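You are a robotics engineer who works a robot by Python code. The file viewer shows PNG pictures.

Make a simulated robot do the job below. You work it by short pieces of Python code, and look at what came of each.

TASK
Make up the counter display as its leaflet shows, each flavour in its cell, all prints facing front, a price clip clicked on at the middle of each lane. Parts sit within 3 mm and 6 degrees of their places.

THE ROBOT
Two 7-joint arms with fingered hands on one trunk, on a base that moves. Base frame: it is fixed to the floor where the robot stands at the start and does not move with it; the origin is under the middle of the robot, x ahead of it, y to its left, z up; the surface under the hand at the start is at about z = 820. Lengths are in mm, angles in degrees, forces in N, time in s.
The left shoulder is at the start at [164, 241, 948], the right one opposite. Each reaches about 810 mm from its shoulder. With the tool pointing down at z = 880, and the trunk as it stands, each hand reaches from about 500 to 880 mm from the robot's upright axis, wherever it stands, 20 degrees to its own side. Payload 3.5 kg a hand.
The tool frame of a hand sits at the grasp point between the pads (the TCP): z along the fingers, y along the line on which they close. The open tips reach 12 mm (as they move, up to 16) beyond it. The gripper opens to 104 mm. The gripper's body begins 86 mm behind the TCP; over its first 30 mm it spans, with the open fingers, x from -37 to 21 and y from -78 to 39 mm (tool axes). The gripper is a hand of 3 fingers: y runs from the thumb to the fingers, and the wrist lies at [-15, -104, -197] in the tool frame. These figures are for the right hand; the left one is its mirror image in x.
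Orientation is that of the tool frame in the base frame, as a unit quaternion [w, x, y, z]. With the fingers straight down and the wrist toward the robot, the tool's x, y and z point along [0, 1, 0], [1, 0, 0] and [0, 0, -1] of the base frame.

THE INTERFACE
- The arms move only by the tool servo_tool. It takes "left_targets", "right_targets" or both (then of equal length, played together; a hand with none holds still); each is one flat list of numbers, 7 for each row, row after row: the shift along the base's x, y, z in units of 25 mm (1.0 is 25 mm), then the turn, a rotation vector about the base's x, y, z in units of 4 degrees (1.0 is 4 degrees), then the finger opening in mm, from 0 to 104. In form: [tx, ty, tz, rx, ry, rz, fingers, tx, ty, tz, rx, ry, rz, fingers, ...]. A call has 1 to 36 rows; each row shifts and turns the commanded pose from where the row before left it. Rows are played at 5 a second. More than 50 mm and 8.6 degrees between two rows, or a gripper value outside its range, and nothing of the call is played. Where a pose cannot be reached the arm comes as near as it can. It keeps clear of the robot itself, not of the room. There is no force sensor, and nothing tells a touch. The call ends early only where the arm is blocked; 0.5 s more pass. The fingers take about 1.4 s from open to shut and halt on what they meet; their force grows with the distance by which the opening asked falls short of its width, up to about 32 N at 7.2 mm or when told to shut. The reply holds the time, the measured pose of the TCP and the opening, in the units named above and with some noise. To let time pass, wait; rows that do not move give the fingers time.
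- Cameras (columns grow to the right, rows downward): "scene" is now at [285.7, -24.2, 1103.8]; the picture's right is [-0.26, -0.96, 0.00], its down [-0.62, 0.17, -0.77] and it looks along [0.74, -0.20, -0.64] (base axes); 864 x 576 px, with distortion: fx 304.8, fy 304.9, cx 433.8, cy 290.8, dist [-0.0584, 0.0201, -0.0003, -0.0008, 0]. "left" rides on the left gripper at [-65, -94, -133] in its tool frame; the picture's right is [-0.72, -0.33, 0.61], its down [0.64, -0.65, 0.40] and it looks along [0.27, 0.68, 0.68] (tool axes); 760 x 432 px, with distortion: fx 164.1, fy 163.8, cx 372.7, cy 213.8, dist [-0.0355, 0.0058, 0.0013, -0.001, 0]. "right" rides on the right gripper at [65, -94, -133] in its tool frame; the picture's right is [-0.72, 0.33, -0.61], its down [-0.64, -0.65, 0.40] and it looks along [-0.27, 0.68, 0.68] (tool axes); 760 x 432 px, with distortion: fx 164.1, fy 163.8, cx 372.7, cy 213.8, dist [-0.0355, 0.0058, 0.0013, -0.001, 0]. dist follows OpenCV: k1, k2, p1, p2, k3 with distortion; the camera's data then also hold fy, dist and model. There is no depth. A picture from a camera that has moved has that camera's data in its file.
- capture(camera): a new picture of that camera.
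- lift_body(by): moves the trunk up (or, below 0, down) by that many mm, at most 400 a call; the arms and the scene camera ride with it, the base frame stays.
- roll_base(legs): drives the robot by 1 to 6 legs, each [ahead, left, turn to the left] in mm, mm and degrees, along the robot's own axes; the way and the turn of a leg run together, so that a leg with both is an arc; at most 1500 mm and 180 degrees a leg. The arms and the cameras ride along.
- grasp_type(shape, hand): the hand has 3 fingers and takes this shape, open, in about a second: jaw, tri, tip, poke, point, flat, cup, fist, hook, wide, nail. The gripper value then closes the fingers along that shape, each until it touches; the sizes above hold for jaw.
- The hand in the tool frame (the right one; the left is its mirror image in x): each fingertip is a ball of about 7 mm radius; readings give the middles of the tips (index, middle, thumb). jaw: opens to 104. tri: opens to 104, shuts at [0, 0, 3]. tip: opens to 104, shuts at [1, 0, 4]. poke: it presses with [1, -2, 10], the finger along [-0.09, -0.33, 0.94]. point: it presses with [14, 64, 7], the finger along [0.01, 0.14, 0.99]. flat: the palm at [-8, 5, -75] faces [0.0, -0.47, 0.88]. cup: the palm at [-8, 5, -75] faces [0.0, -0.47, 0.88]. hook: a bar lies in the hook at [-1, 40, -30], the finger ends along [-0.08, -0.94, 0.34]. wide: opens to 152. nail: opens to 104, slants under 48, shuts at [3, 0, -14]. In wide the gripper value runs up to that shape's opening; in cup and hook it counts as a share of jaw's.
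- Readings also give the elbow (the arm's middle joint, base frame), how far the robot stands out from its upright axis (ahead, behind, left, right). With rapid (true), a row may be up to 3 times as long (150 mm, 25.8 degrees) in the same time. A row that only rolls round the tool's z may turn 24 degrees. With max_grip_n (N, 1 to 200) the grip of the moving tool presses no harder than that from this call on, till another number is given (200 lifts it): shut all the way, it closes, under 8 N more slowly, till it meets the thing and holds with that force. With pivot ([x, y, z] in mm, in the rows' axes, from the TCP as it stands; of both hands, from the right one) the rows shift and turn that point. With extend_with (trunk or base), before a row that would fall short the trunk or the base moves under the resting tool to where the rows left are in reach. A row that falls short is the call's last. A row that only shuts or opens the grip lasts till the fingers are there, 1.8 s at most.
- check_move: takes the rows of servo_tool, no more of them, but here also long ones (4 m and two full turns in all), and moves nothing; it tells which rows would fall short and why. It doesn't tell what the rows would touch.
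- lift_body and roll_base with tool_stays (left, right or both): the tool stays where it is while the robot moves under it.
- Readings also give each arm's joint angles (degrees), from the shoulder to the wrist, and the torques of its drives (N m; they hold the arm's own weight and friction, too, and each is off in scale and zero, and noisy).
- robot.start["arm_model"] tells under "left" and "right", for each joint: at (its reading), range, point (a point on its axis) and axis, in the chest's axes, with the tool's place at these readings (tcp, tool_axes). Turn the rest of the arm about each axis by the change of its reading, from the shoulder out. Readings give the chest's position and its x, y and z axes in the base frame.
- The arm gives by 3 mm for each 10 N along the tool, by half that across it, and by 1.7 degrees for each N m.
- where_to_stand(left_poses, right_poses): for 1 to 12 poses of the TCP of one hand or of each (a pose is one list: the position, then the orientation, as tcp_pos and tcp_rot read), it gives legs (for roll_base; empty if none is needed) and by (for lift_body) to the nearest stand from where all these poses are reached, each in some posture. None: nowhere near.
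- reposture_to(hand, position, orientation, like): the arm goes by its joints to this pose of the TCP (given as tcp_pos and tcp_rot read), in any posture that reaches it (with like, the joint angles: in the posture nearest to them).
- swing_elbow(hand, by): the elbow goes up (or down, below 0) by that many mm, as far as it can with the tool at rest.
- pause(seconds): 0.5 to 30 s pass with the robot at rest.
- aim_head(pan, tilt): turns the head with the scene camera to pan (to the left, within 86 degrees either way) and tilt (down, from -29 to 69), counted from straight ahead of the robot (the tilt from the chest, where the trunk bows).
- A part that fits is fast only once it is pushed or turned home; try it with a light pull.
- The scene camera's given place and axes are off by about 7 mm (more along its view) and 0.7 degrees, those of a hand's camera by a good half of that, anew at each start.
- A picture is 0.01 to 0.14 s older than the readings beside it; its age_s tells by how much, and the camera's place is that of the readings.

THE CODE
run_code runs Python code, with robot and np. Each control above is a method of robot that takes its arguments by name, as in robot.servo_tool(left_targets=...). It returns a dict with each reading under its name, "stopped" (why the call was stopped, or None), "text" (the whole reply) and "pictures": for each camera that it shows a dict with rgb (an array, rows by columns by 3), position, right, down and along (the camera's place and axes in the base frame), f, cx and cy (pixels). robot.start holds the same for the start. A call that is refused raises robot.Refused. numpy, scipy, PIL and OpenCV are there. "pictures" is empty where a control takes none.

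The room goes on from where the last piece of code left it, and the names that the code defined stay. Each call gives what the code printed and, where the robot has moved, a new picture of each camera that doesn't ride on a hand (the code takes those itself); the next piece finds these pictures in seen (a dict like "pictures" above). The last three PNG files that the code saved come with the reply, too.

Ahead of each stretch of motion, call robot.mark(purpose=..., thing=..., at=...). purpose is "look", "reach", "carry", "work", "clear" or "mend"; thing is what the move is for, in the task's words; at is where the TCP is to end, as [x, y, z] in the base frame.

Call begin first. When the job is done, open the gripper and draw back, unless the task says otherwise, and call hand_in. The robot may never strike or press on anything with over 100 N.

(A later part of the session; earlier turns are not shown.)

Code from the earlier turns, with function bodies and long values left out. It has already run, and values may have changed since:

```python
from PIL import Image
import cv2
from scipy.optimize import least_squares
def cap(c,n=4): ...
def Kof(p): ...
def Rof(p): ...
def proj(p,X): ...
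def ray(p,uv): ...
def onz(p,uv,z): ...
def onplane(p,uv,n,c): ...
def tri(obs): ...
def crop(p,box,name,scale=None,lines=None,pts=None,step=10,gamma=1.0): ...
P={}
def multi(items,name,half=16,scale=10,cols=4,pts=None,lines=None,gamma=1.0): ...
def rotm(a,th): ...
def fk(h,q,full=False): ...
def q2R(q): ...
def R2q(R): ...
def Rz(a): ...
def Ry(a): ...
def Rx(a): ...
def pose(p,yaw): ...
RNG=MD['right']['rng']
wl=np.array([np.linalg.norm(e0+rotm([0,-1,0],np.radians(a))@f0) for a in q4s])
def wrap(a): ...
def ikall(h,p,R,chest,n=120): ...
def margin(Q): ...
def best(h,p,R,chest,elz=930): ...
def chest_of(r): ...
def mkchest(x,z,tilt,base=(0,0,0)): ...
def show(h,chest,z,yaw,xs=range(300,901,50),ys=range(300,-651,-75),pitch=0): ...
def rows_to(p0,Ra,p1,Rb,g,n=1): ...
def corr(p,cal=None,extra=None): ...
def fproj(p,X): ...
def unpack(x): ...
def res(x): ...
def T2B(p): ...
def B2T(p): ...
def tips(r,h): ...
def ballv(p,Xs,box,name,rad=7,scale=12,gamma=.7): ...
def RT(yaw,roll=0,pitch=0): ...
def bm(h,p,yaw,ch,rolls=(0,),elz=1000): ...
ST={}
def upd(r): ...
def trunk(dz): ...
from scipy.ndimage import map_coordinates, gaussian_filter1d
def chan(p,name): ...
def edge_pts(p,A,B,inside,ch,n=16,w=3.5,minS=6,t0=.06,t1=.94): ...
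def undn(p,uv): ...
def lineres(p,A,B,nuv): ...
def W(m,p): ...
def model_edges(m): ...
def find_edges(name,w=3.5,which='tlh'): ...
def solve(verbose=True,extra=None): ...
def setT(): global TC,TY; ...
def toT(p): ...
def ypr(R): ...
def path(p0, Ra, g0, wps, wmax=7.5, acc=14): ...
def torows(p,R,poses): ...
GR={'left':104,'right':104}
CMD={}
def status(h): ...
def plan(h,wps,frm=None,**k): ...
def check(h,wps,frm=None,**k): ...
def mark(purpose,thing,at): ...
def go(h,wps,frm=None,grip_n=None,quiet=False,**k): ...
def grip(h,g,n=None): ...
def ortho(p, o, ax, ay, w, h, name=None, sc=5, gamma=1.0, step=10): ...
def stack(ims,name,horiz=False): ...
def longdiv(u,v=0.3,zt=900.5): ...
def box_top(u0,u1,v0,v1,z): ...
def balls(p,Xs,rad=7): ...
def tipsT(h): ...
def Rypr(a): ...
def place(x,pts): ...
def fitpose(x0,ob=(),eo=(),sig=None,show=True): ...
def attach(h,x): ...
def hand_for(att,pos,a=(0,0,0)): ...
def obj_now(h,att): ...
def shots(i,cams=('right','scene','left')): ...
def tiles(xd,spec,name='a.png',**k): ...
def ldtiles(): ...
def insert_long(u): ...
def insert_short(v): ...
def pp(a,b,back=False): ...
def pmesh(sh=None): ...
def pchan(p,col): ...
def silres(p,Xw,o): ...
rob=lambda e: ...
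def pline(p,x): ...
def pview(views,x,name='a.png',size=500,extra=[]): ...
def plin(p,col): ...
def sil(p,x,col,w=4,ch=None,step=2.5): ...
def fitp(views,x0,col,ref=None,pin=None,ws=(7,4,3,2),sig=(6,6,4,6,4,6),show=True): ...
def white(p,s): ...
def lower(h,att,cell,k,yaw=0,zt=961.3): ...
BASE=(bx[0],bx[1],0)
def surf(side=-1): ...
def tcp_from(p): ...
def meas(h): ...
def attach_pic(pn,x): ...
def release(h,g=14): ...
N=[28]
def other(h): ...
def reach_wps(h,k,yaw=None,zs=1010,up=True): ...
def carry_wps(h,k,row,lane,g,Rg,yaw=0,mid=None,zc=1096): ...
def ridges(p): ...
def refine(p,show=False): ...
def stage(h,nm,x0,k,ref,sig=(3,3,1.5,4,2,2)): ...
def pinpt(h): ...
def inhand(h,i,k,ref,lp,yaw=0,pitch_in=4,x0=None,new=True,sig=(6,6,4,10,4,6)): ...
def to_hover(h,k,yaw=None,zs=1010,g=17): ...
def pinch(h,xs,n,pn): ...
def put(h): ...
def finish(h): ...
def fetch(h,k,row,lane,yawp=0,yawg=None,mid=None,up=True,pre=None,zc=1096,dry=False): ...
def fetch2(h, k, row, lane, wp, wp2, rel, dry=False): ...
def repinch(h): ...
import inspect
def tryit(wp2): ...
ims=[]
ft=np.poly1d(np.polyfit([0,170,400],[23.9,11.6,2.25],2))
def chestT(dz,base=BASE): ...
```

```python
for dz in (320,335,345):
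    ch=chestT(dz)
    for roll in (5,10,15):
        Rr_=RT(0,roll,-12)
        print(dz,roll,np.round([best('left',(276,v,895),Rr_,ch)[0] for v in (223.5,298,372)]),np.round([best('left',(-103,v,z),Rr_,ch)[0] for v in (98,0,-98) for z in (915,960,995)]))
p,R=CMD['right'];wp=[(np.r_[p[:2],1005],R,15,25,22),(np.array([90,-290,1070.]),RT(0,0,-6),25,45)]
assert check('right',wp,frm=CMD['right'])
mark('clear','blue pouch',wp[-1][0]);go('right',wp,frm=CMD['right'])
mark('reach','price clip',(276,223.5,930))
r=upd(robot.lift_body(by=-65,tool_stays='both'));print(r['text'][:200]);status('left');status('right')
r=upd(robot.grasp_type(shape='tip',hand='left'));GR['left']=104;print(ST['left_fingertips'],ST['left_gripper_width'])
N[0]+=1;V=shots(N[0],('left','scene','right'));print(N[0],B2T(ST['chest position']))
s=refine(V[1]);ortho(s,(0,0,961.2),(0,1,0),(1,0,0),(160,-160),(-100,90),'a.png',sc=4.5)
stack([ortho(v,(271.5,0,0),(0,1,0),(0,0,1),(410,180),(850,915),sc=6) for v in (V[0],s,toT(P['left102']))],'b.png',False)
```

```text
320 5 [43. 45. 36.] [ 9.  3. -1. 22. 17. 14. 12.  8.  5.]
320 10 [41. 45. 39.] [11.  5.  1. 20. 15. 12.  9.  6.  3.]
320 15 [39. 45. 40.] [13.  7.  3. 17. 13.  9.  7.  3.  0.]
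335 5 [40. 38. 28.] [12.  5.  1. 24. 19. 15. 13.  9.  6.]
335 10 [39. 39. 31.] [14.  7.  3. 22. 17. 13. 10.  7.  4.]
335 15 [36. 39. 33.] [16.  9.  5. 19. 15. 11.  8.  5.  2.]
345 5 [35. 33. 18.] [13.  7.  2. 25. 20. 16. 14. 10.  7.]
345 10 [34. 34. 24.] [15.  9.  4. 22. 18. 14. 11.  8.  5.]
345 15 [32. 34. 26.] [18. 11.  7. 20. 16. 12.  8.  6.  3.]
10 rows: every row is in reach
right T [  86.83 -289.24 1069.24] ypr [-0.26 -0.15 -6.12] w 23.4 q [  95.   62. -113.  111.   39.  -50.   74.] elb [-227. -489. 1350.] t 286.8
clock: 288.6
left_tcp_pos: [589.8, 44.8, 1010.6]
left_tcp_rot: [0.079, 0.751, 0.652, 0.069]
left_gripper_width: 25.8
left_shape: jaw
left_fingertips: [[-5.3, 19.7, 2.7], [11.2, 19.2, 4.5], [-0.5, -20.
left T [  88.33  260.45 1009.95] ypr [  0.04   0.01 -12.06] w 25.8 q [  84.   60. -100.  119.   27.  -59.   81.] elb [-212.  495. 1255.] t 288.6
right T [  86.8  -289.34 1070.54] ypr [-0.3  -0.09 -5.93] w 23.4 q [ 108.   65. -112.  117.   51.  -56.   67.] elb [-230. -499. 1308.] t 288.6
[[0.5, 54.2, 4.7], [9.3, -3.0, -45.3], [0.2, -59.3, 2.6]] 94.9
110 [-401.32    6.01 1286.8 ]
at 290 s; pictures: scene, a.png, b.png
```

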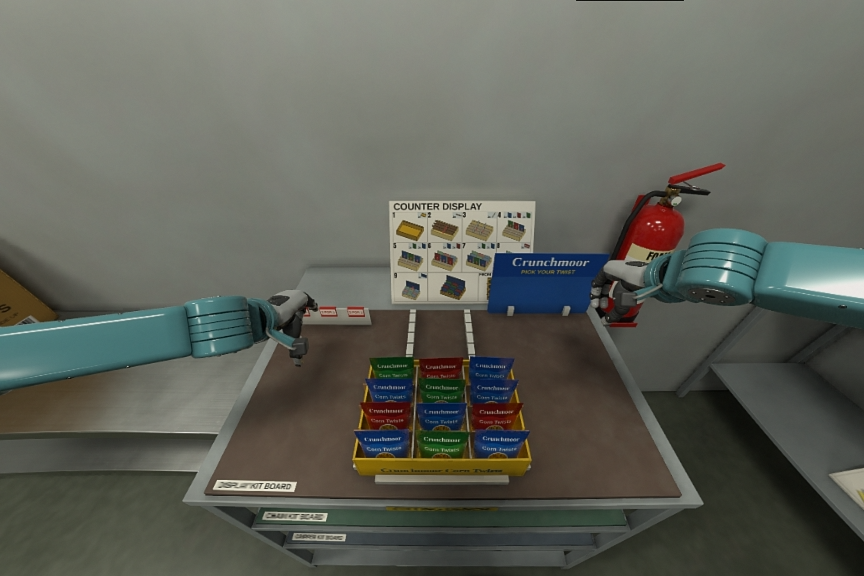

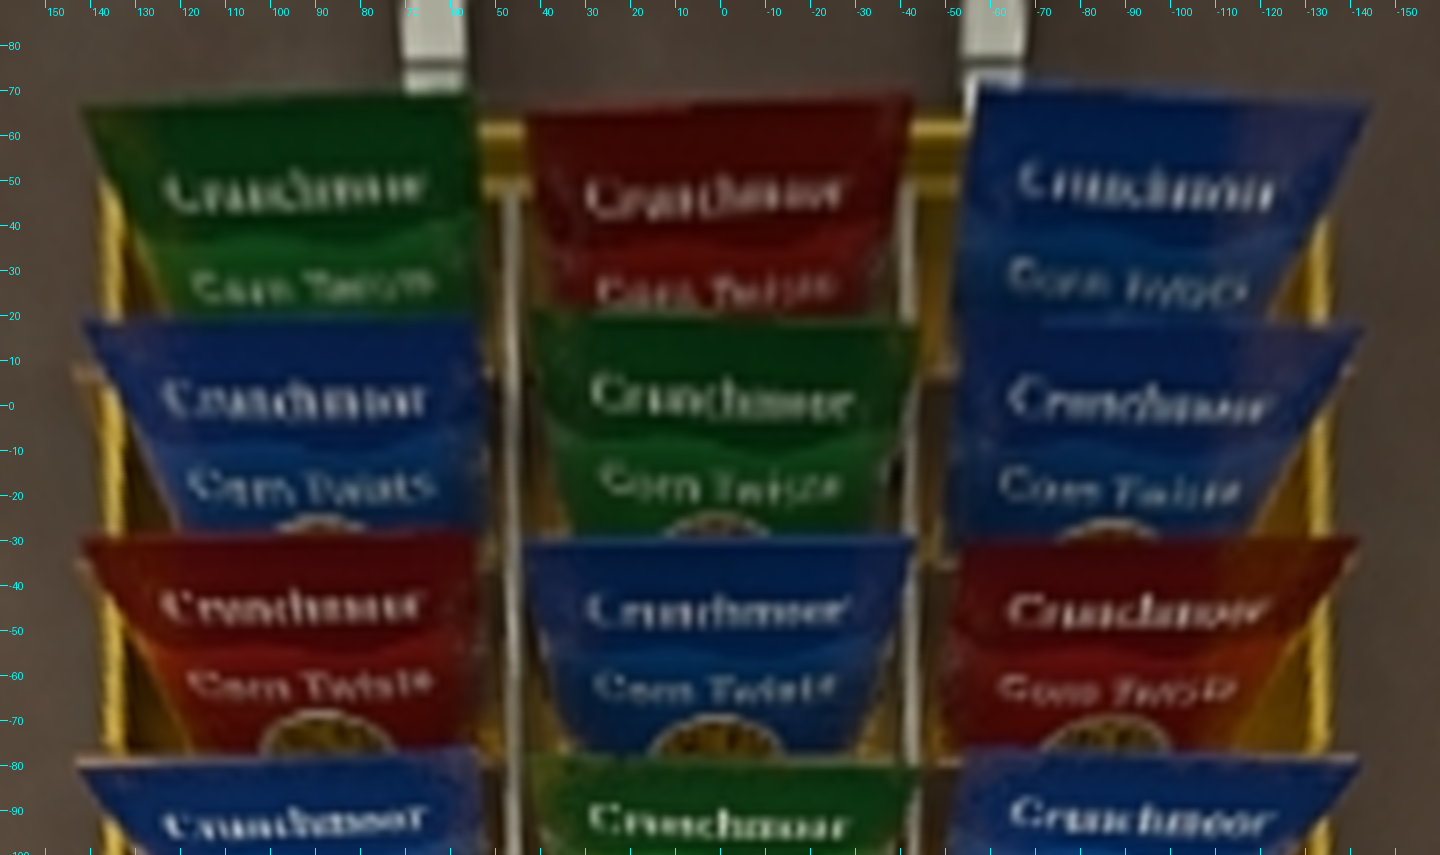

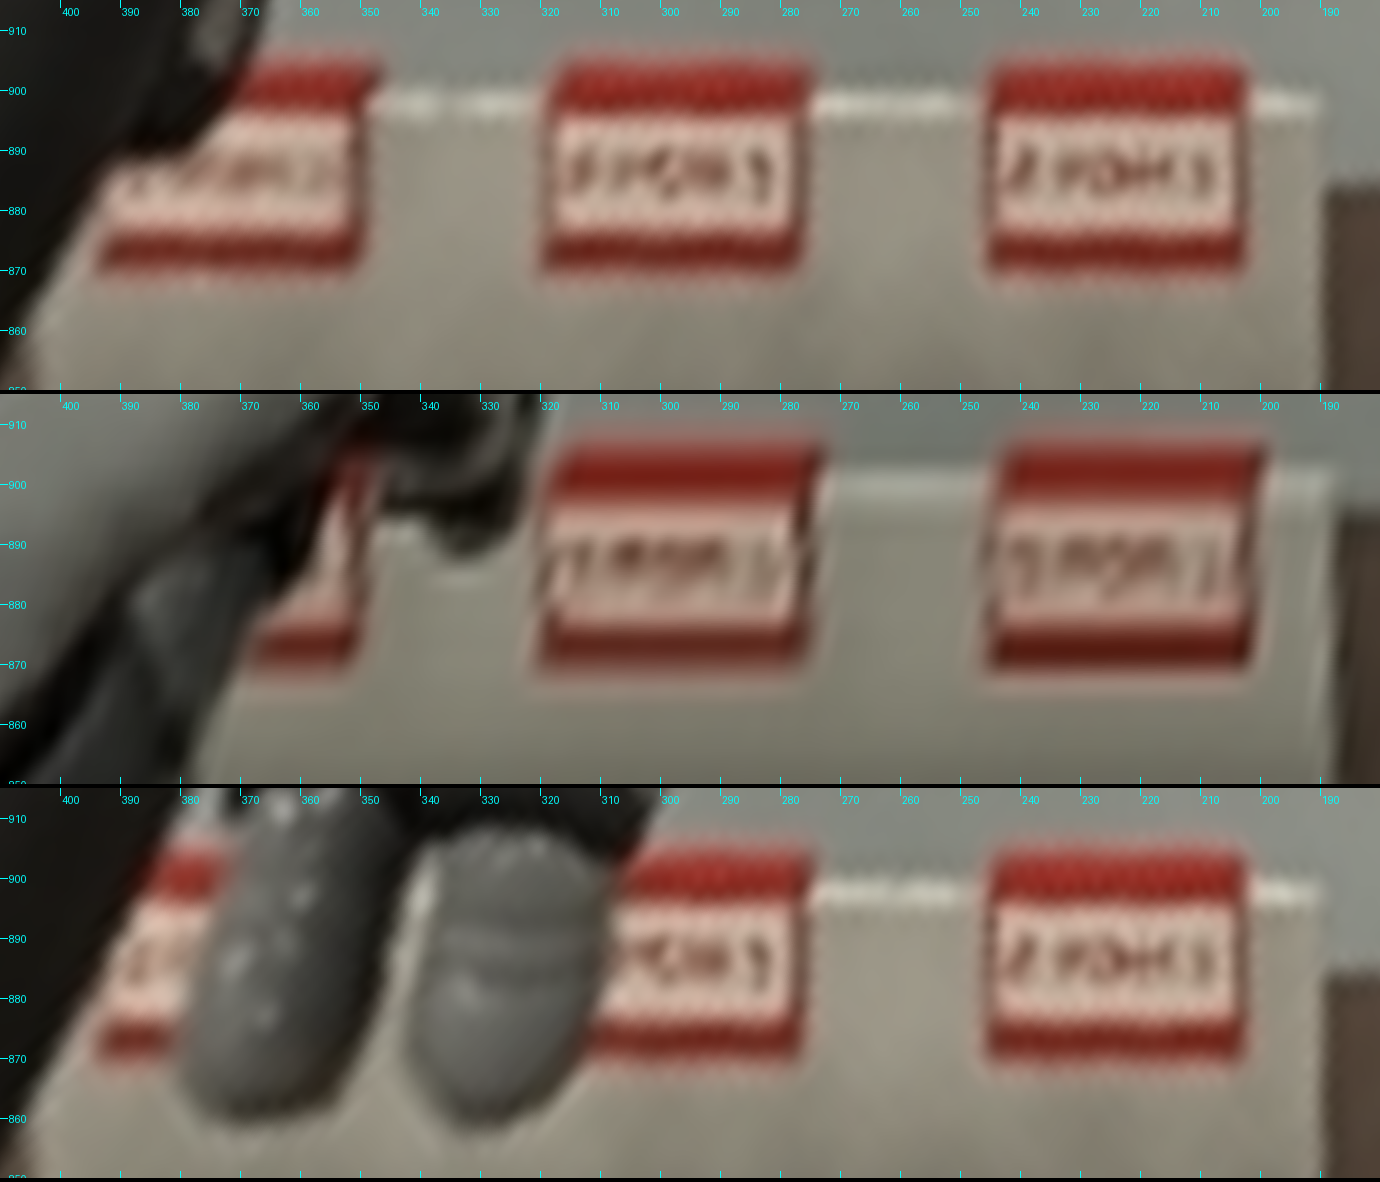

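```python
RC=RT(0,10,-12)
wp=[(np.array([273,221,925.]),RC,26,40)]
assert check('left',wp,frm=CMD['left'])
mark('reach','price clip',(276,223.5,897));go('left',wp,frm=CMD['left']);print(ST['left_fingertips'])
N[0]+=1;V=shots(N[0],('left','scene','right'));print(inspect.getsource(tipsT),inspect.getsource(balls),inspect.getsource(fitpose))
def clipbox(u,v,z=897,t=9,w=42,hh=27):
    return [[(u-t/2,v-w/2,z-hh),(u-t/2,v-w/2,z),(u+t/2,v-w/2,z),(u+t/2,v+w/2,z),(u-t/2,v+w/2,z),(u-t/2,v+w/2,z-hh),(u-t/2,v-w/2,z-hh)],[(u-t/2,v-w/2,z),(u-t/2,v+w/2,z)]]
def look(views,c,half=45,name='a.png',lines=None,size=700,gamma=.8):
    ims=[]
    for p in views:
        uv=fproj(p,[c])[0];hf=int(max(10,half*p['f']/max(1,(np.array(c)-p['position'])@p['along']))) if np.isscalar(p['f']) else int(max(10,half*p['f'][0]/((np.array(c)-p['position'])@p['along'])))
        if not(0<uv[0]<p['rgb'].shape[1] and 0<uv[1]<p['rgb'].shape[0]): continue
        hf=min(hf,120);crop(p,(int(uv[0])-hf,int(uv[1])-hf,int(uv[0])+hf,int(uv[1])+hf),name,scale=max(1,int(size/2/hf)),step=10,lines=lines,gamma=gamma);ims.append(Image.open(name).copy())
    stack(ims,name,True)
look(V[:2],(276,223.5,890),lines=clipbox(276,223.5));look(V[:2],(276,223.5,890),name='b.png')
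```

```text
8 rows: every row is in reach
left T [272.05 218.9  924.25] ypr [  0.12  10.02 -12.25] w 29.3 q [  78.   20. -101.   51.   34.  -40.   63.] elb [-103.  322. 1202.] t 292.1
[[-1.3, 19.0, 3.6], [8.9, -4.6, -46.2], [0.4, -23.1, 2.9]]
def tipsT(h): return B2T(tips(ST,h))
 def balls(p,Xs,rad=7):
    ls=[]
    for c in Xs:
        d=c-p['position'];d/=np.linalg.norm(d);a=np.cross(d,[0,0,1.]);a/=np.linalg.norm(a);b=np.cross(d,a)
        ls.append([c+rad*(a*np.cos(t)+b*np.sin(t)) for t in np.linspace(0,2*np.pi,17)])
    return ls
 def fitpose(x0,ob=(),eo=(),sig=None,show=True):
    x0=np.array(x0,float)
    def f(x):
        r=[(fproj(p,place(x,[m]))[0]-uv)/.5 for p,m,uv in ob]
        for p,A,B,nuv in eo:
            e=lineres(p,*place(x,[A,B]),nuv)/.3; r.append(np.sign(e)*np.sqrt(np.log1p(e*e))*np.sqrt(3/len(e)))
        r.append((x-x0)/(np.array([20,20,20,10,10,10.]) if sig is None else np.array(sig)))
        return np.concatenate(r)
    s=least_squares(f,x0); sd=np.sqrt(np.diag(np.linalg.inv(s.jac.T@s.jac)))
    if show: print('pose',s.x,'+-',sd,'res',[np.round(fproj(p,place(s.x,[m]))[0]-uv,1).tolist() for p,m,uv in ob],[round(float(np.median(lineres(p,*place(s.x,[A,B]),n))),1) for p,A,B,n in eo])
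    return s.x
at 292 s; pictures: scene, a.png, b.png
```

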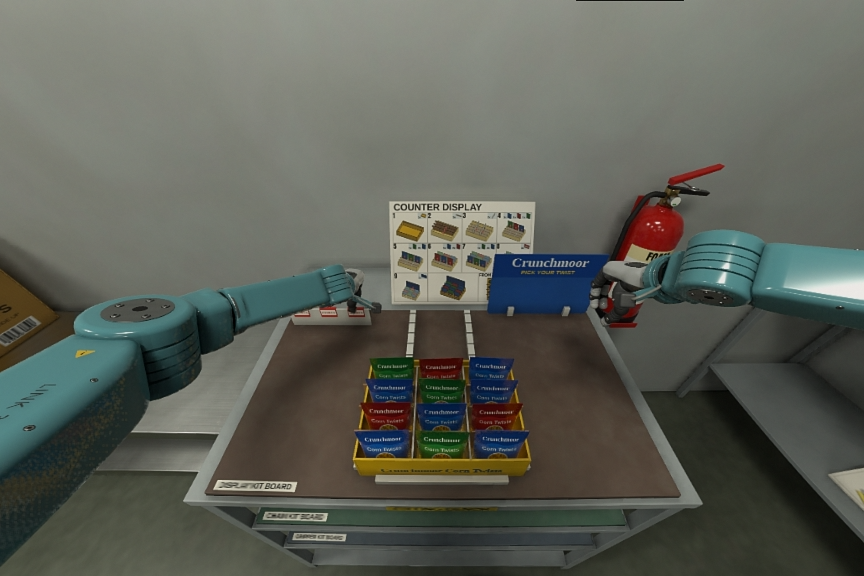

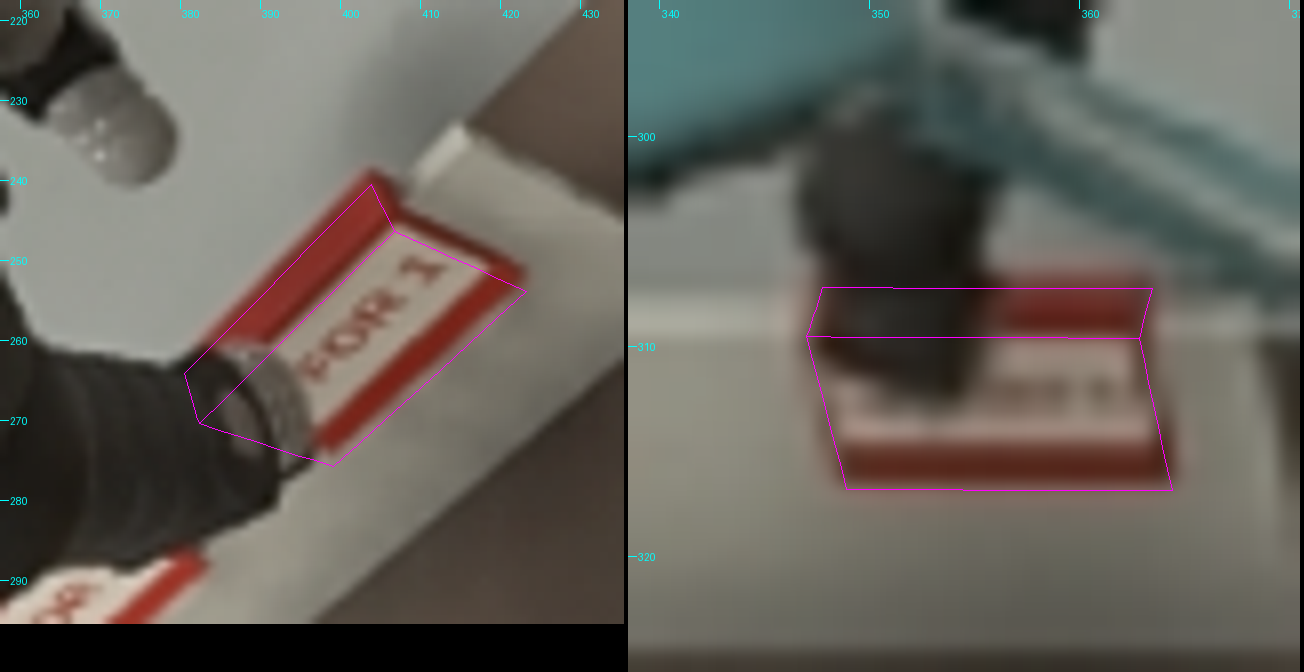

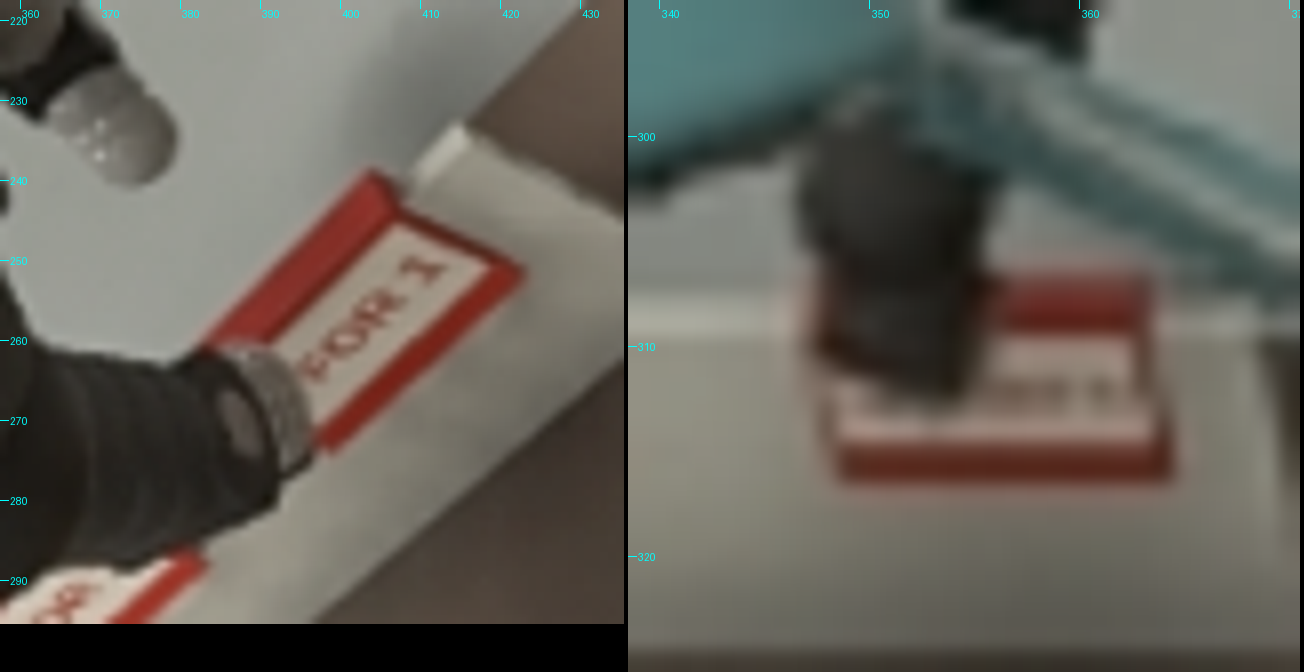

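```python
VV=[toT(P[k]) for k in ('left111','left110','right8','left29','right4')]
for v in VV: print(v['position'].round())
rows=[]
for u0 in (269.5,271.5,273.5):
    ims=[ortho(v,(u0,0,0),(0,1,0),(0,0,1),(252,192),(862,912),sc=6,step=5) for v in VV[:4]];stack(ims,'a.png',True);rows.append(Image.open('a.png').copy())
stack(rows,'a.png',False)
look([VV[2],VV[4],toT(P['right3'])],(276,215,885),half=35,name='b.png',size=520)
```

```text
[ 158.  137. 1018.]
[ -24.  196. 1115.]
[ 172.   69. 1060.]
[ 123.  207. 1068.]
[ 132.   87. 1012.]
at 292 s; pictures: a.png, b.png
```

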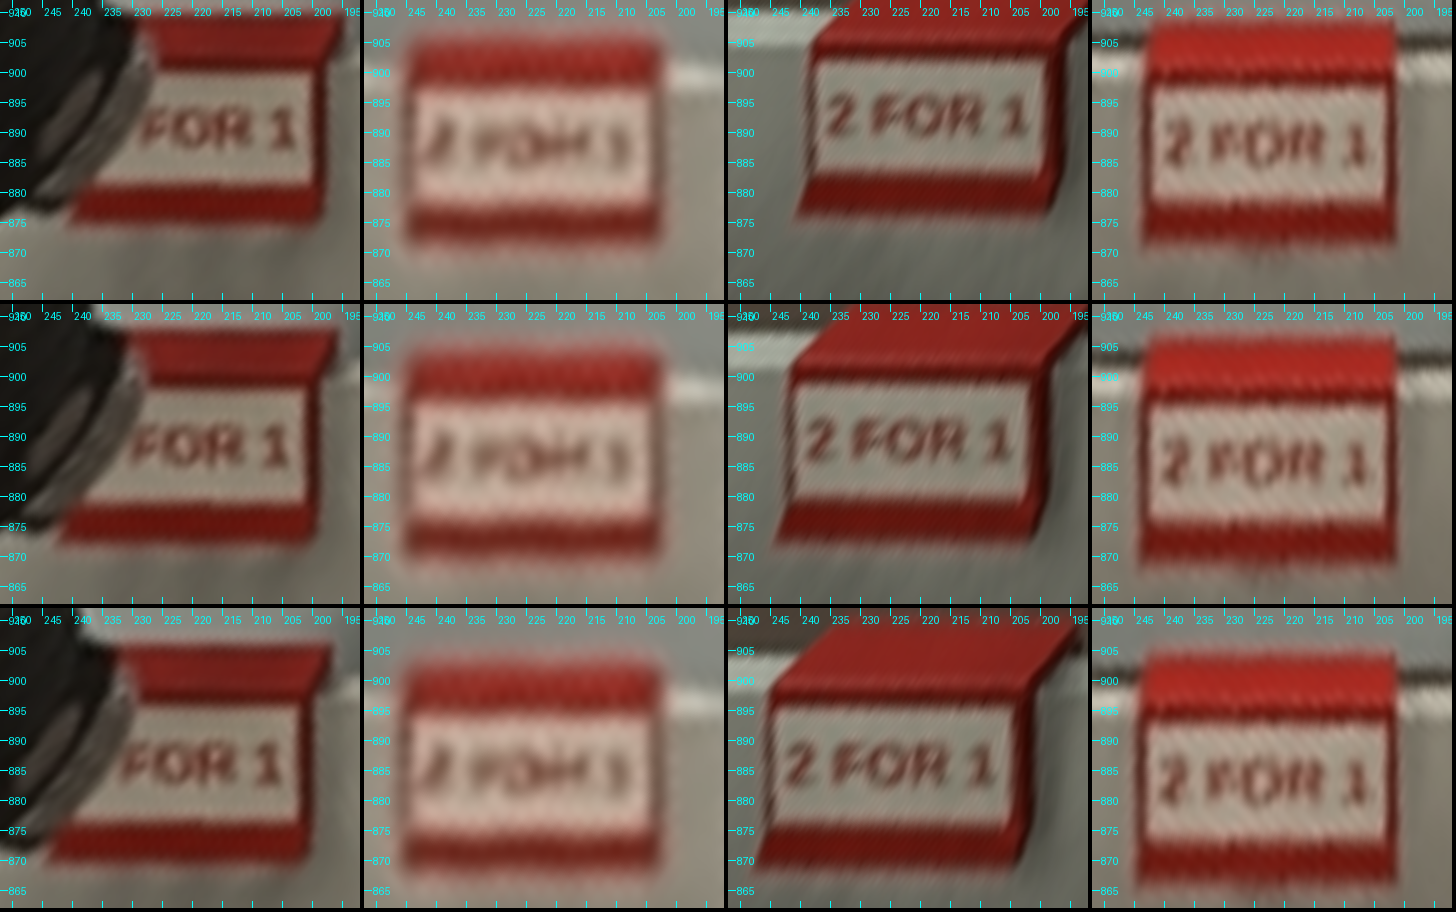

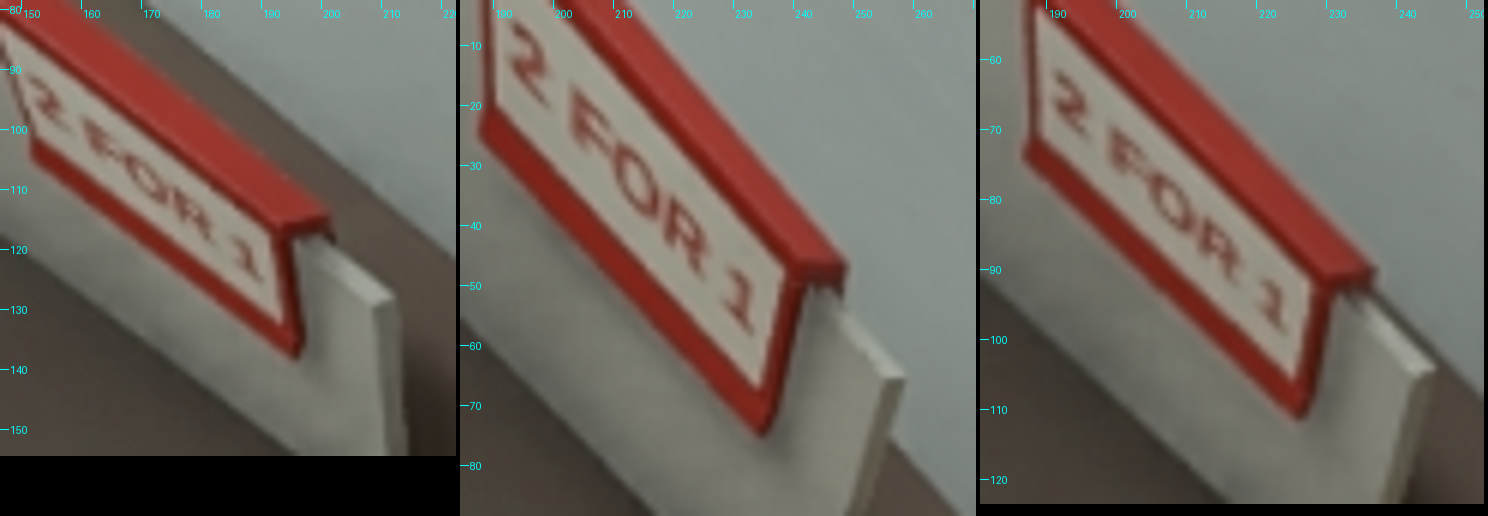

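```python
ims=[ortho(v,(0,202.3,0),(1,0,0),(0,0,1),(262,294),(862,906),sc=14,step=2,gamma=.7) for v in (VV[4],VV[2],toT(P['right3']))];stack(ims,'a.png',True)
ims=[ortho(v,(0,0,897),(0,1,0),(1,0,0),(252,185),(265,292),sc=10,step=2,gamma=.8) for v in (VV[0],VV[3],VV[4],VV[2])];stack(ims[:2],'b.png',True);stack(ims[2:],'c.png',True)
```

```text
at 292 s; pictures: a.png, b.png, c.png
```

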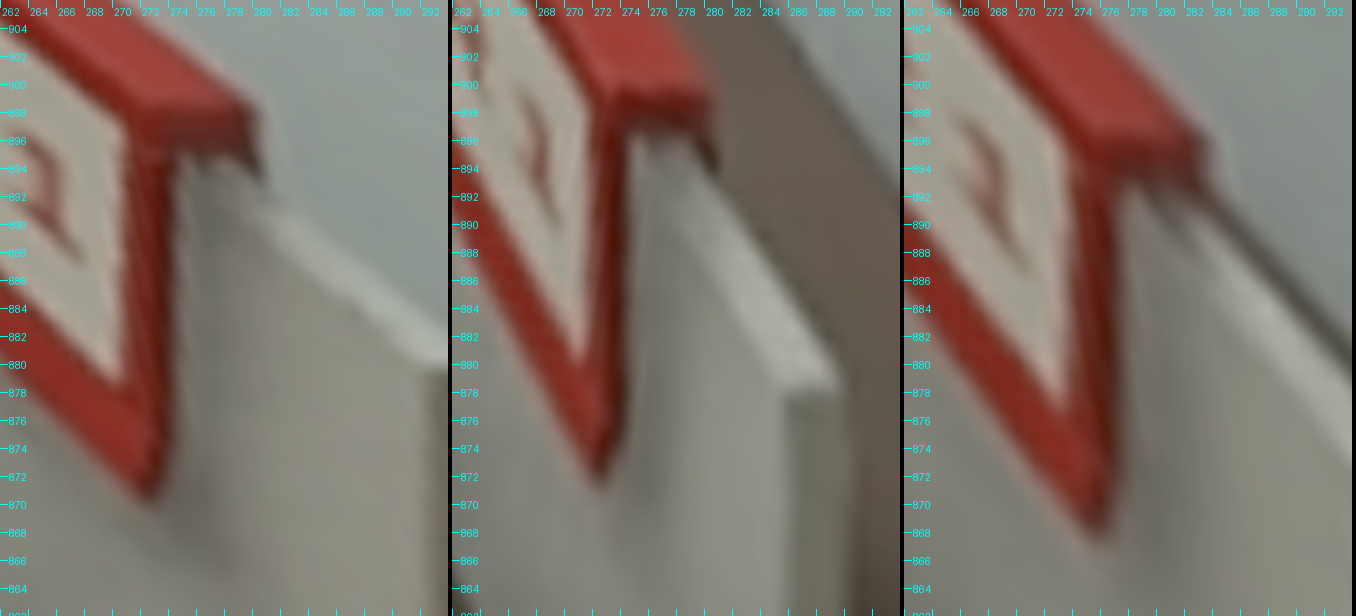

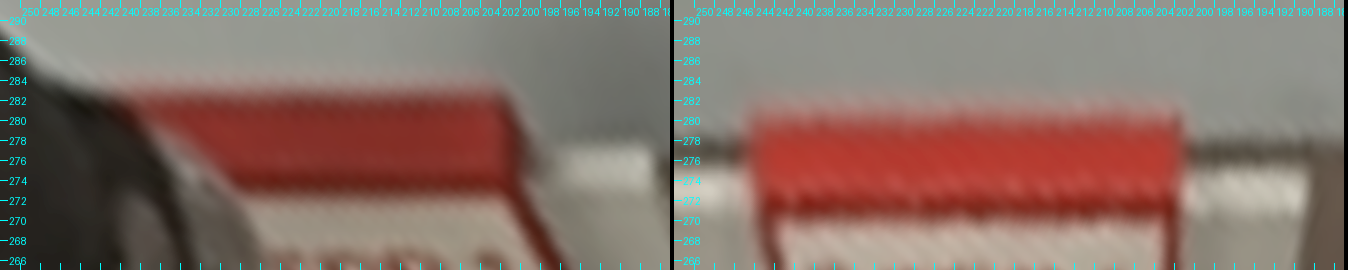

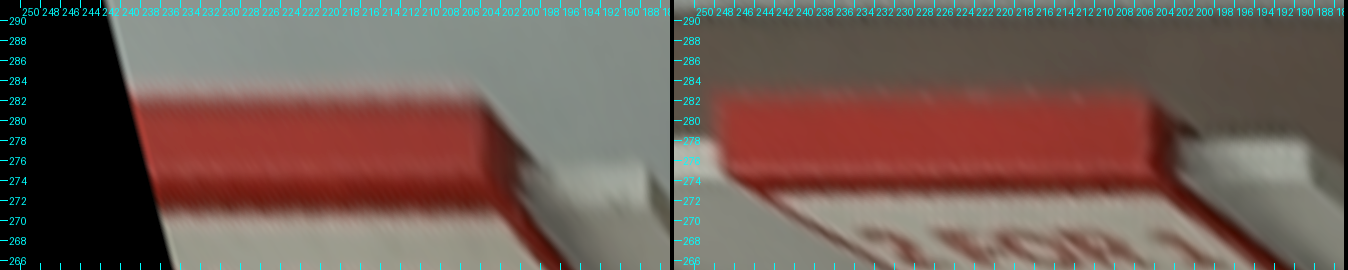

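```python
RC=RT(6,10,-12);PINT=np.array([-.5,-2,3.3])
def clipgrasp(c): return np.array([c[0],c[1],c[2]-5.5])-RC@PINT
pc,_=tcp_from(P['left111']);print('cmd',CMD['left'][0],'pic',pc)
g=clipgrasp((278,222.7,897));print(g)
off=CMD['left'][0]-pc;print(off)
g=g+np.array([.5,.8,.3])
go('left',[(g+[0,0,14],RC,22,14,6),(g,RC,20,10)],frm=CMD['left']);print(ST['left_fingertips'],tipsT('left'))
N[0]+=1;V=shots(N[0],('left','scene'))
def tipsP(pn,h='left'):
    p,R=tcp_from(P[pn]);return np.array(ST[h+'_fingertips'])@R.T+p
print(tipsP('left%d'%N[0]))
look(V[:1],(278,222.7,890),half=40,lines=clipbox(278,222.7,897,8.5,42,28)+balls(V[0],tipsP('left%d'%N[0])[[0,2]]),size=900)
```

```text
cmd [273. 221. 925.] pic [271.96 219.18 924.81]
[279.28 222.69 895.18]
[1.04 1.82 0.19]
left T [276.89 223.13 894.39] ypr [  6.05   9.86 -12.  ] w 19.9 q [ 74.  12. -99.  38.  33. -39.  65.] elb [-101.  287. 1182.] t 293.2
[[0.2, 17.1, 3.3], [8.7, -3.9, -46.5], [-0.6, -18.1, 3.1]] [[294.28 225.62 895.34]
 [263.51 223.11 940.51]
 [259.95 222.45 888.22]]
[[294.1  224.59 894.16]
 [263.25 222.15 939.28]
 [259.78 221.35 886.98]]
at 293 s; pictures: scene, a.png
```

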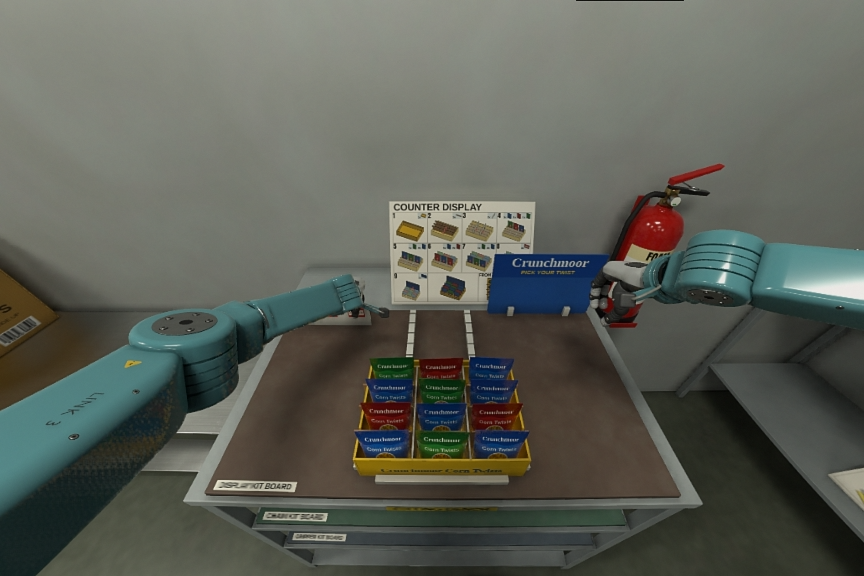

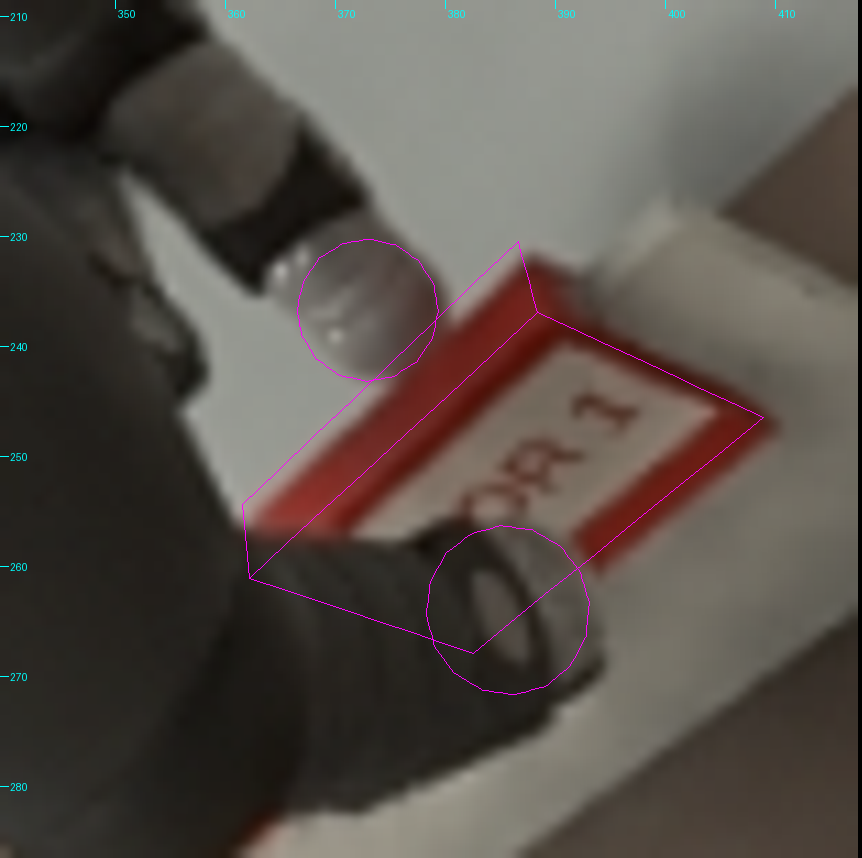

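```python
from scipy.ndimage import gaussian_filter
CP=dict(t=4.25,w=21.,lw=19.6,l0=-1.9,l1=-21.9,bx=-5.3,bz=-28.)
def cedges(C=None):
    C=C or CP;t,w,lw,l0,l1,bx,bz=[C[k] for k in('t','w','lw','l0','l1','bx','bz')]
    # A,B, point on the red side, name
    return [((-t,-lw+2,l0),(-t,lw-2,l0),(0,0,1),'lt'),((-t,-lw+2,l1),(-t,lw-2,l1),(0,0,-1),'lb'),((-t,-lw,l0-2),(-t,-lw,l1+2),(0,-1,0),'lr'),((-t,lw,l0-2),(-t,lw,l1+2),(0,1,0),'ll'),
            ((t,-w+2,0),(t,w-2,0),(-1,0,0),'tb'),((bx,-w+2,bz),(bx,w-2,bz),(0,0,1),'bb')]
def redn(p):
    a=p['rgb'].astype(float)/255;return a[...,1]
def cfind(p,x,w,use,mask):
    a=p['rgb'].astype(float);G=a[...,1]*.6+a[...,2]*.4;out=[]
    for A,B,dr,nm in cedges():
        if nm not in use: continue
        ts=np.linspace(0,1,18)[:,None];M=np.array(A)*(1-ts)+np.array(B)*ts;uv=fproj(p,place(x,M));d=uv[-1]-uv[0];d/=np.linalg.norm(d);n=np.array([-d[1],d[0]])
        if n@(fproj(p,place(x,M+np.array(dr)))[9]-uv[9])<0: n=-n
        s=np.arange(-w,w+.01,.1);pts=[]
        for q,m in zip(uv,M):
            if not(5<q[0]<G.shape[1]-5 and 5<q[1]<G.shape[0]-5): continue
            if mask is not None and mask[int(q[1]),int(q[0])]: continue
            L=q+s[:,None]*n;g=sum(map_coordinates(G,[L[:,1]+k*d[1],L[:,0]+k*d[0]],order=3 if False else 1) for k in(-.6,0,.6))/3
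            dg=-np.gradient(gaussian_filter(g,4));i=np.argmax(dg)
            if i<2 or i>len(s)-3 or dg[i]<.8: continue
            lo,hi=max(0,i-10),min(len(s),i+11);ww=np.maximum(dg[lo:hi]-dg[i]*.4,0);so=(ww*s[lo:hi]).sum()/ww.sum()
            c=a[int(round((q+(so+1.2)*n)[1])),int(round((q+(so+1.2)*n)[0]))]
            if c[0]<1.35*c[1]: continue
            pts.append(q+so*n)
        if len(pts)>=4: out.append((nm,np.array(pts),n))
    return out
def cres(p,x,O,C=None):
    E={e[3]:e for e in cedges(C)};r=[]
    for nm,pts,n in O:
        A,B=np.array(E[nm][0]),np.array(E[nm][1]);ts=np.linspace(-.3,1.3,9)[:,None];uv=fproj(p,place(x,A*(1-ts)+B*ts));d=np.array([n[1],-n[0]])
        a_,b_=uv@d,uv@n;o=np.argsort(a_);r.append(pts@n-np.interp(pts@d,a_[o],b_[o]))
    return r
def tmask(p,h='left'):
    if p['cam']!=h: return None
    mk=np.zeros(p['rgb'].shape[:2],np.uint8);a=p['rgb'].astype(float)
    cv2.fillPoly(mk,[np.array(THM,np.int32)],1);return mk
THM=[(350,250),(366,250),(378,249),(388,247),(395,254),(396,270),(380,285),(350,290)]
def fitc(views,x0,sig=(3,3,3,6,6,6),pin=None,use=('lt','lb','lr','tb','bb'),ws=(3.5,2.5,1.6),show=True,mask=True):
    x=np.array(x0,float);x0=x.copy()
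    for w in ws:
        Os=[cfind(p,x,w,use,tmask(p) if mask else None) for p in views]
        def f(y):
            r=[(y-x0)/np.array(sig)]
            for p,O in zip(views,Os):
                for e in cres(p,y,O): e=e/.3;r.append(np.sign(e)*np.sqrt(np.log1p(e*e))*np.sqrt(3/len(e)))
            if pin is not None: r.append(pin(y))
            return np.concatenate(r)
        s=least_squares(f,x);x=s.x
    if show: print('clip',x,'+-',np.sqrt(np.diag(np.linalg.inv(s.jac.T@s.jac))),[[(o[0],len(e),round(float(np.median(e)),2)) for o,e in zip(O,cres(p,x,O))] for p,O in zip(views,Os)])
    fitc.Os=Os;return x
def clines(x):
    t,w,lw,l0,l1,bx,bz=[CP[k] for k in('t','w','lw','l0','l1','bx','bz')]
    return [place(x,[(-t,-lw,l0),(-t,lw,l0),(-t,lw,l1),(-t,-lw,l1),(-t,-lw,l0)]),place(x,[(-t,w,0),(t,w,0),(t,-w,0),(-t,-w,0),(-t,-w,-22),(bx,-w,bz),(bx,w,bz)])]
VS=[toT(P[k]) for k in ('left112','left111','left29','right8','right4','right3','left110')];XS=[];OS=[]
for v in VS:
    x=fitc([v],[278,222.7,896.5,0,0,0],sig=(2,2,2,.3,.3,.3),use=('lt','lb','lr','tb','bb')+(('ll',) if v is not VS[0] and v is not VS[1] else ()),mask=v is VS[0]);XS.append(x);OS.append(fitc.Os[0])
look(VS[:1],(278,222.7,890),half=40,lines=clines(XS[0]),size=900)
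```

```text
clip [278.85 223.52 894.19   0.     0.    -0.16] +- [0.83 0.62 0.84 0.29 0.29 0.29] [[('lt', 7, -0.41), ('lb', 7, -0.05), ('lr', 18, -0.03), ('tb', 13, 0.03), ('bb', 9, 0.19)]]
clip [279.7  223.23 895.87  -0.03   0.02  -0.15] +- [0.94 0.57 1.04 0.28 0.28 0.29] [[('lt', 13, -0.28), ('lb', 18, -0.01), ('lr', 18, -0.03), ('tb', 18, 0.02), ('bb', 18, 0.25)]]
clip [277.11 222.84 895.8    0.01   0.01  -0.15] +- [0.81 0.17 0.98 0.29 0.29 0.29] [[('lt', 18, -0.28), ('lb', 18, -0.11), ('lr', 18, 0.09), ('ll', 16, 0.11), ('tb', 18, 0.05), ('bb', 18, 0.27)]]
clip [278.62 225.59 896.03   0.    -0.01  -0.22] +- [0.75 1.   1.23 0.27 0.29 0.27] [[('lt', 18, -0.07), ('lb', 18, -0.11), ('lr', 18, -0.04), ('tb', 8, 0.2), ('bb', 18, 0.35)]]
clip [277.83 224.5  897.19   0.15   0.09  -0.15] +- [0.68 0.66 0.6  0.24 0.27 0.29] [[('lt', 14, -0.59), ('lb', 18, -0.12), ('lr', 18, 0.08), ('ll', 10, 0.08), ('tb', 14, 0.07), ('bb', 18, 0.2)]]
clip [279.03 223.02 896.55   0.11   0.01  -0.22] +- [0.72 0.71 0.86 0.25 0.28 0.28] [[('lt', 18, -0.28), ('lb', 18, -0.12), ('lr', 18, 0.07), ('ll', 16, 0.05), ('tb', 18, 0.06), ('bb', 18, 0.33)]]
clip [278.29 222.7  896.11   0.    -0.    -0.05] +- [1.53 2.   1.19 0.3  0.29 0.3 ] [[('lt', 18, -0.18), ('lb', 18, -0.07), ('tb', 18, 0.01), ('bb', 18, 0.13)]]
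at 293 s; pictures: a.png
```

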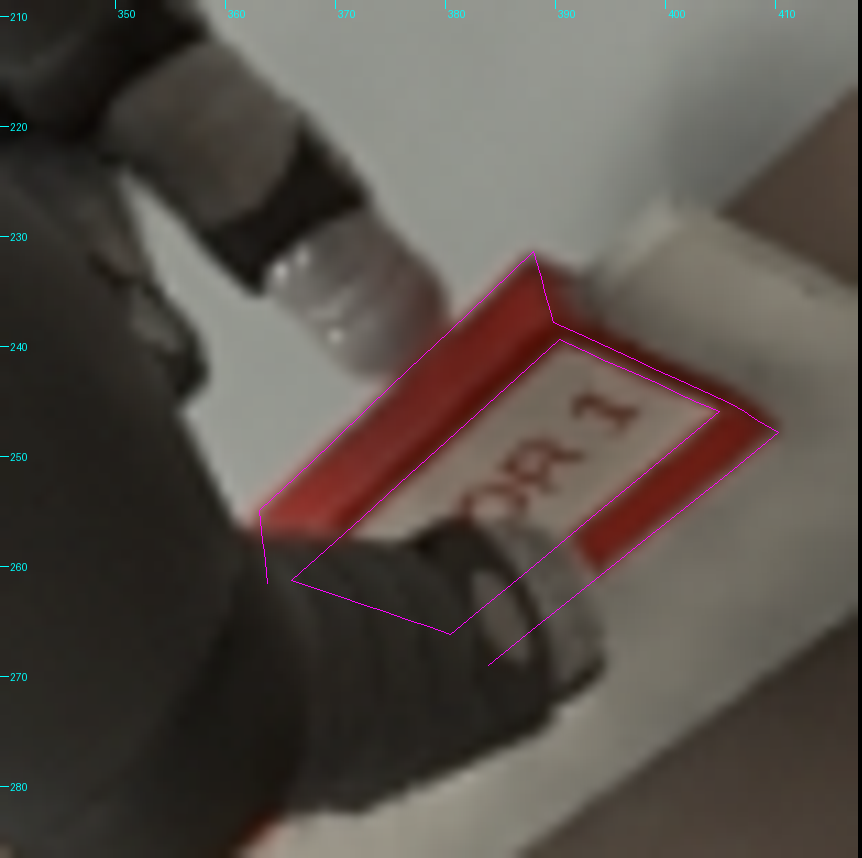

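```python
kk=['t','lw','l0','l1','bx','bz'];c0=np.array([CP[k] for k in kk])
def ff(y):
    C=dict(CP);C.update(zip(kk,y[:6]));X=y[6:9];r=[(y[:6]-c0)/[.4,.5,.7,.7,1,1]]
    for i,(v,O) in enumerate(zip(VS,OS)):
        d=y[9+3*i:12+3*i];r.append(d/1.0)
        for e in cres(v,np.r_[X+d,0,0,0],O,C): r.append(e/.12*np.sqrt(1/len(e)))
    return np.concatenate(r)
s=least_squares(ff,np.r_[c0,278,223,896,np.zeros(21)]);print(s.x[:9],s.x[9:].reshape(-1,3));CP.update(zip(kk,s.x[:6]));XC=s.x[6:9]
for j in range(3):
    v=cap('left');q,R=tcp_from(v);x=fitc([toT(v)],np.r_[XC,0,0,0],sig=(1.2,1.2,1.2,.3,.3,.3));print(q,x[:3]-q)
```

```text
[  3.98  19.62  -2.7  -21.87  -4.62 -28.12 277.21 222.99 897.39] [[-0.14 -0.57 -1.44]
 [ 0.77 -0.56  0.41]
 [-1.   -0.19 -0.5 ]
 [ 0.19  1.29  0.67]
 [-0.44  0.72  0.69]
 [ 0.85 -0.69  0.38]
 [-0.23 -0.   -0.23]]
clip [276.95 222.36 896.06   0.    -0.    -0.07] +- [0.61 0.47 0.61 0.29 0.29 0.28] [[('lt', 7, -0.09), ('lb', 6, -0.02), ('lr', 18, 0.01), ('tb', 14, 0.01), ('bb', 9, 0.06)]]
[276.8  222.6  893.79] [ 0.15 -0.24  2.27]
clip [276.95 222.36 896.06   0.01  -0.    -0.07] +- [0.61 0.47 0.61 0.29 0.29 0.28] [[('lt', 7, -0.1), ('lb', 6, -0.03), ('lr', 18, 0.01), ('tb', 14, 0.01), ('bb', 9, 0.06)]]
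[276.8  222.6  893.79] [ 0.15 -0.24  2.27]
clip [276.93 222.34 896.08   0.    -0.    -0.07] +- [0.61 0.47 0.61 0.29 0.29 0.28] [[('lt', 7, -0.1), ('lb', 6, -0.02), ('lr', 18, 0.01), ('tb', 13, -0.01), ('bb', 9, 0.05)]]
[276.8  222.6  893.79] [ 0.13 -0.26  2.3 ]
at 293 s; pictures: none, as the robot has not moved
```

```python
def clip_carry(v,zc=1000,uh=-107,zh=942):
    g,R=CMD['left']
    return [(g+[0,0,45],R,0,16,15),(np.array([150,g[1]*.8+v*.2,zc]),R,0,45,30),(np.array([-111,v,zc-2]),R,0,45,16),(np.array([uh,v,zh]),R,0,18)]
wp=clip_carry(0.);assert check('left',wp,frm=CMD['left'])
grip('left',0,10);N[0]+=1;V=shots(N[0],('left',));q,R=tcp_from(P['left%d'%N[0]]);x=fitc(V,np.r_[XC,0,0,0],sig=(1.5,1.5,1.5,4,3,4));print(q,tipsP('left%d'%N[0]))
look(V,x[:3]-[0,0,8],half=40,lines=clines(x),size=700,name='b.png')
```

```text
18 rows: left hand would fall short: row 14, 15 (row 14: the arm would meet the robot's body; short by 40.0 mm and 0.0 degrees; the last pose is in reach with the trunk moved by 100.0 mm; with extend_with the robot looks for a place from which the rows are in reach)
Traceback (most recent call last):
  File "code113", line 4, in <module>
    wp=clip_carry(0.);assert check('left',wp,frm=CMD['left'])
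                             ~~~~~^^^^^^^^^^^^^^^^^^^^^^^^^^^
AssertionError
at 293 s; pictures: scene
```

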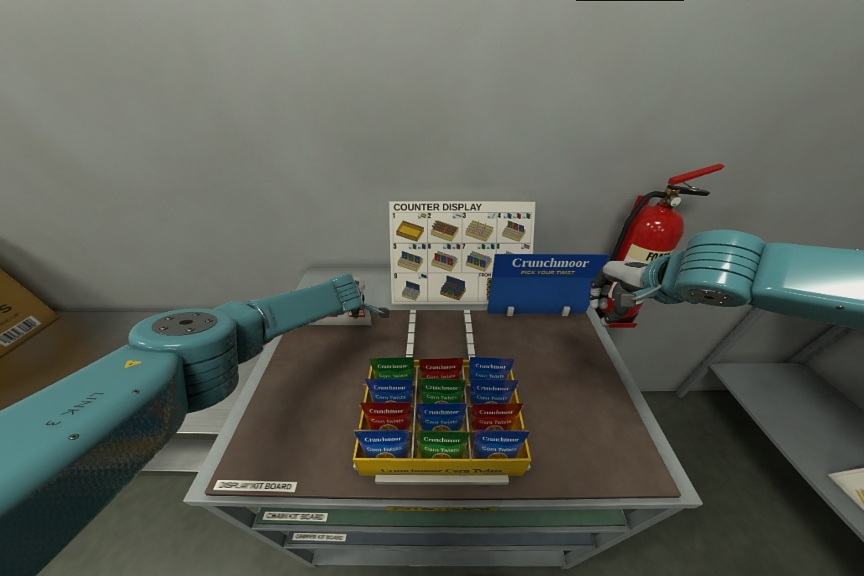

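```python
g,R=CMD['left']
def t(wp,txt): print(txt,end=' ');return check('left',wp,frm=CMD['left'])
for v in (98,0,-98):
    t(clip_carry(v),'over %d'%v)
    t([(g+[0,0,45],R,0,16,15),(np.array([-60,200,945]),R,0,45,30),(np.array([-112,160,945]),R,0,45,10),(np.array([-112,v,945]),R,0,45),(np.array([-103,v,915]),R,0,18)],'side %d'%v)
    t([(g+[0,0,45],R,0,16,15),(np.array([-60,v,990]),R,0,45,30),(np.array([-103,v,920]),R,0,45,10),(np.array([-103,v,915]),R,0,18)],'thru %d'%v)
```

```text
over 98 17 rows: left hand would fall short: row 13, 14 (row 13: the arm would meet the robot's body; short by 21.0 mm and 0.0 degrees; the last pose is in reach with the trunk moved by 100.0 mm; with extend_with the robot looks for a place from which the rows are in reach)
side 98 17 rows: left hand would fall short: row 13, 14, 15 (row 13: the arm would meet the robot's body; short by 13.0 mm and 0.0 degrees; the last pose is in reach with the trunk moved by 50.0 mm; with extend_with the robot looks for a place from which the rows are in reach)
thru 98 15 rows: left hand would fall short: row 13, 14, 15 (row 13: the arm would meet the robot's body; short by 22.0 mm and 0.0 degrees; the last pose is in reach with the trunk moved by 50.0 mm; with extend_with the robot looks for a place from which the rows are in reach)
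over 0 18 rows: left hand would fall short: row 14, 15 (row 14: the arm would meet the robot's body; short by 40.0 mm and 0.0 degrees; the last pose is in reach with the trunk moved by 100.0 mm; with extend_with the robot looks for a place from which the rows are in reach)
side 0 19 rows: left hand would fall short: row 13, 14, 15, 16, 17 (row 13: the arm would meet the robot's body; short by 19.0 mm and 0.0 degrees; the last pose is in reach with the trunk moved by 50.0 mm; with extend_with the robot looks for a place from which the rows are in reach)
thru 0 16 rows: left hand would fall short: row 14, 15, 16 (row 14: the arm would meet the robot's body; short by 35.0 mm and 0.0 degrees; the last pose is in reach with the trunk moved by 50.0 mm; with extend_with the robot looks for a place from which the rows are in reach)
over -98 19 rows: left hand would fall short: row 15, 16 (row 15: the arm would meet the robot's body; short by 4.0 mm and 0.0 degrees; another posture of the arm reaches the last pose; with extend_with the robot looks for a place from which the rows are in reach)
side -98 21 rows: left hand would fall short: row 13, 14, 15, 16, 17, 18, 19 (row 13: the arm would meet the robot's body; short by 24.0 mm and 0.0 degrees; another posture of the arm reaches the last pose; with extend_with the robot looks for a place from which the rows are in reach)
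thru -98 17 rows: every row is in reach
at 293 s; pictures: scene
```

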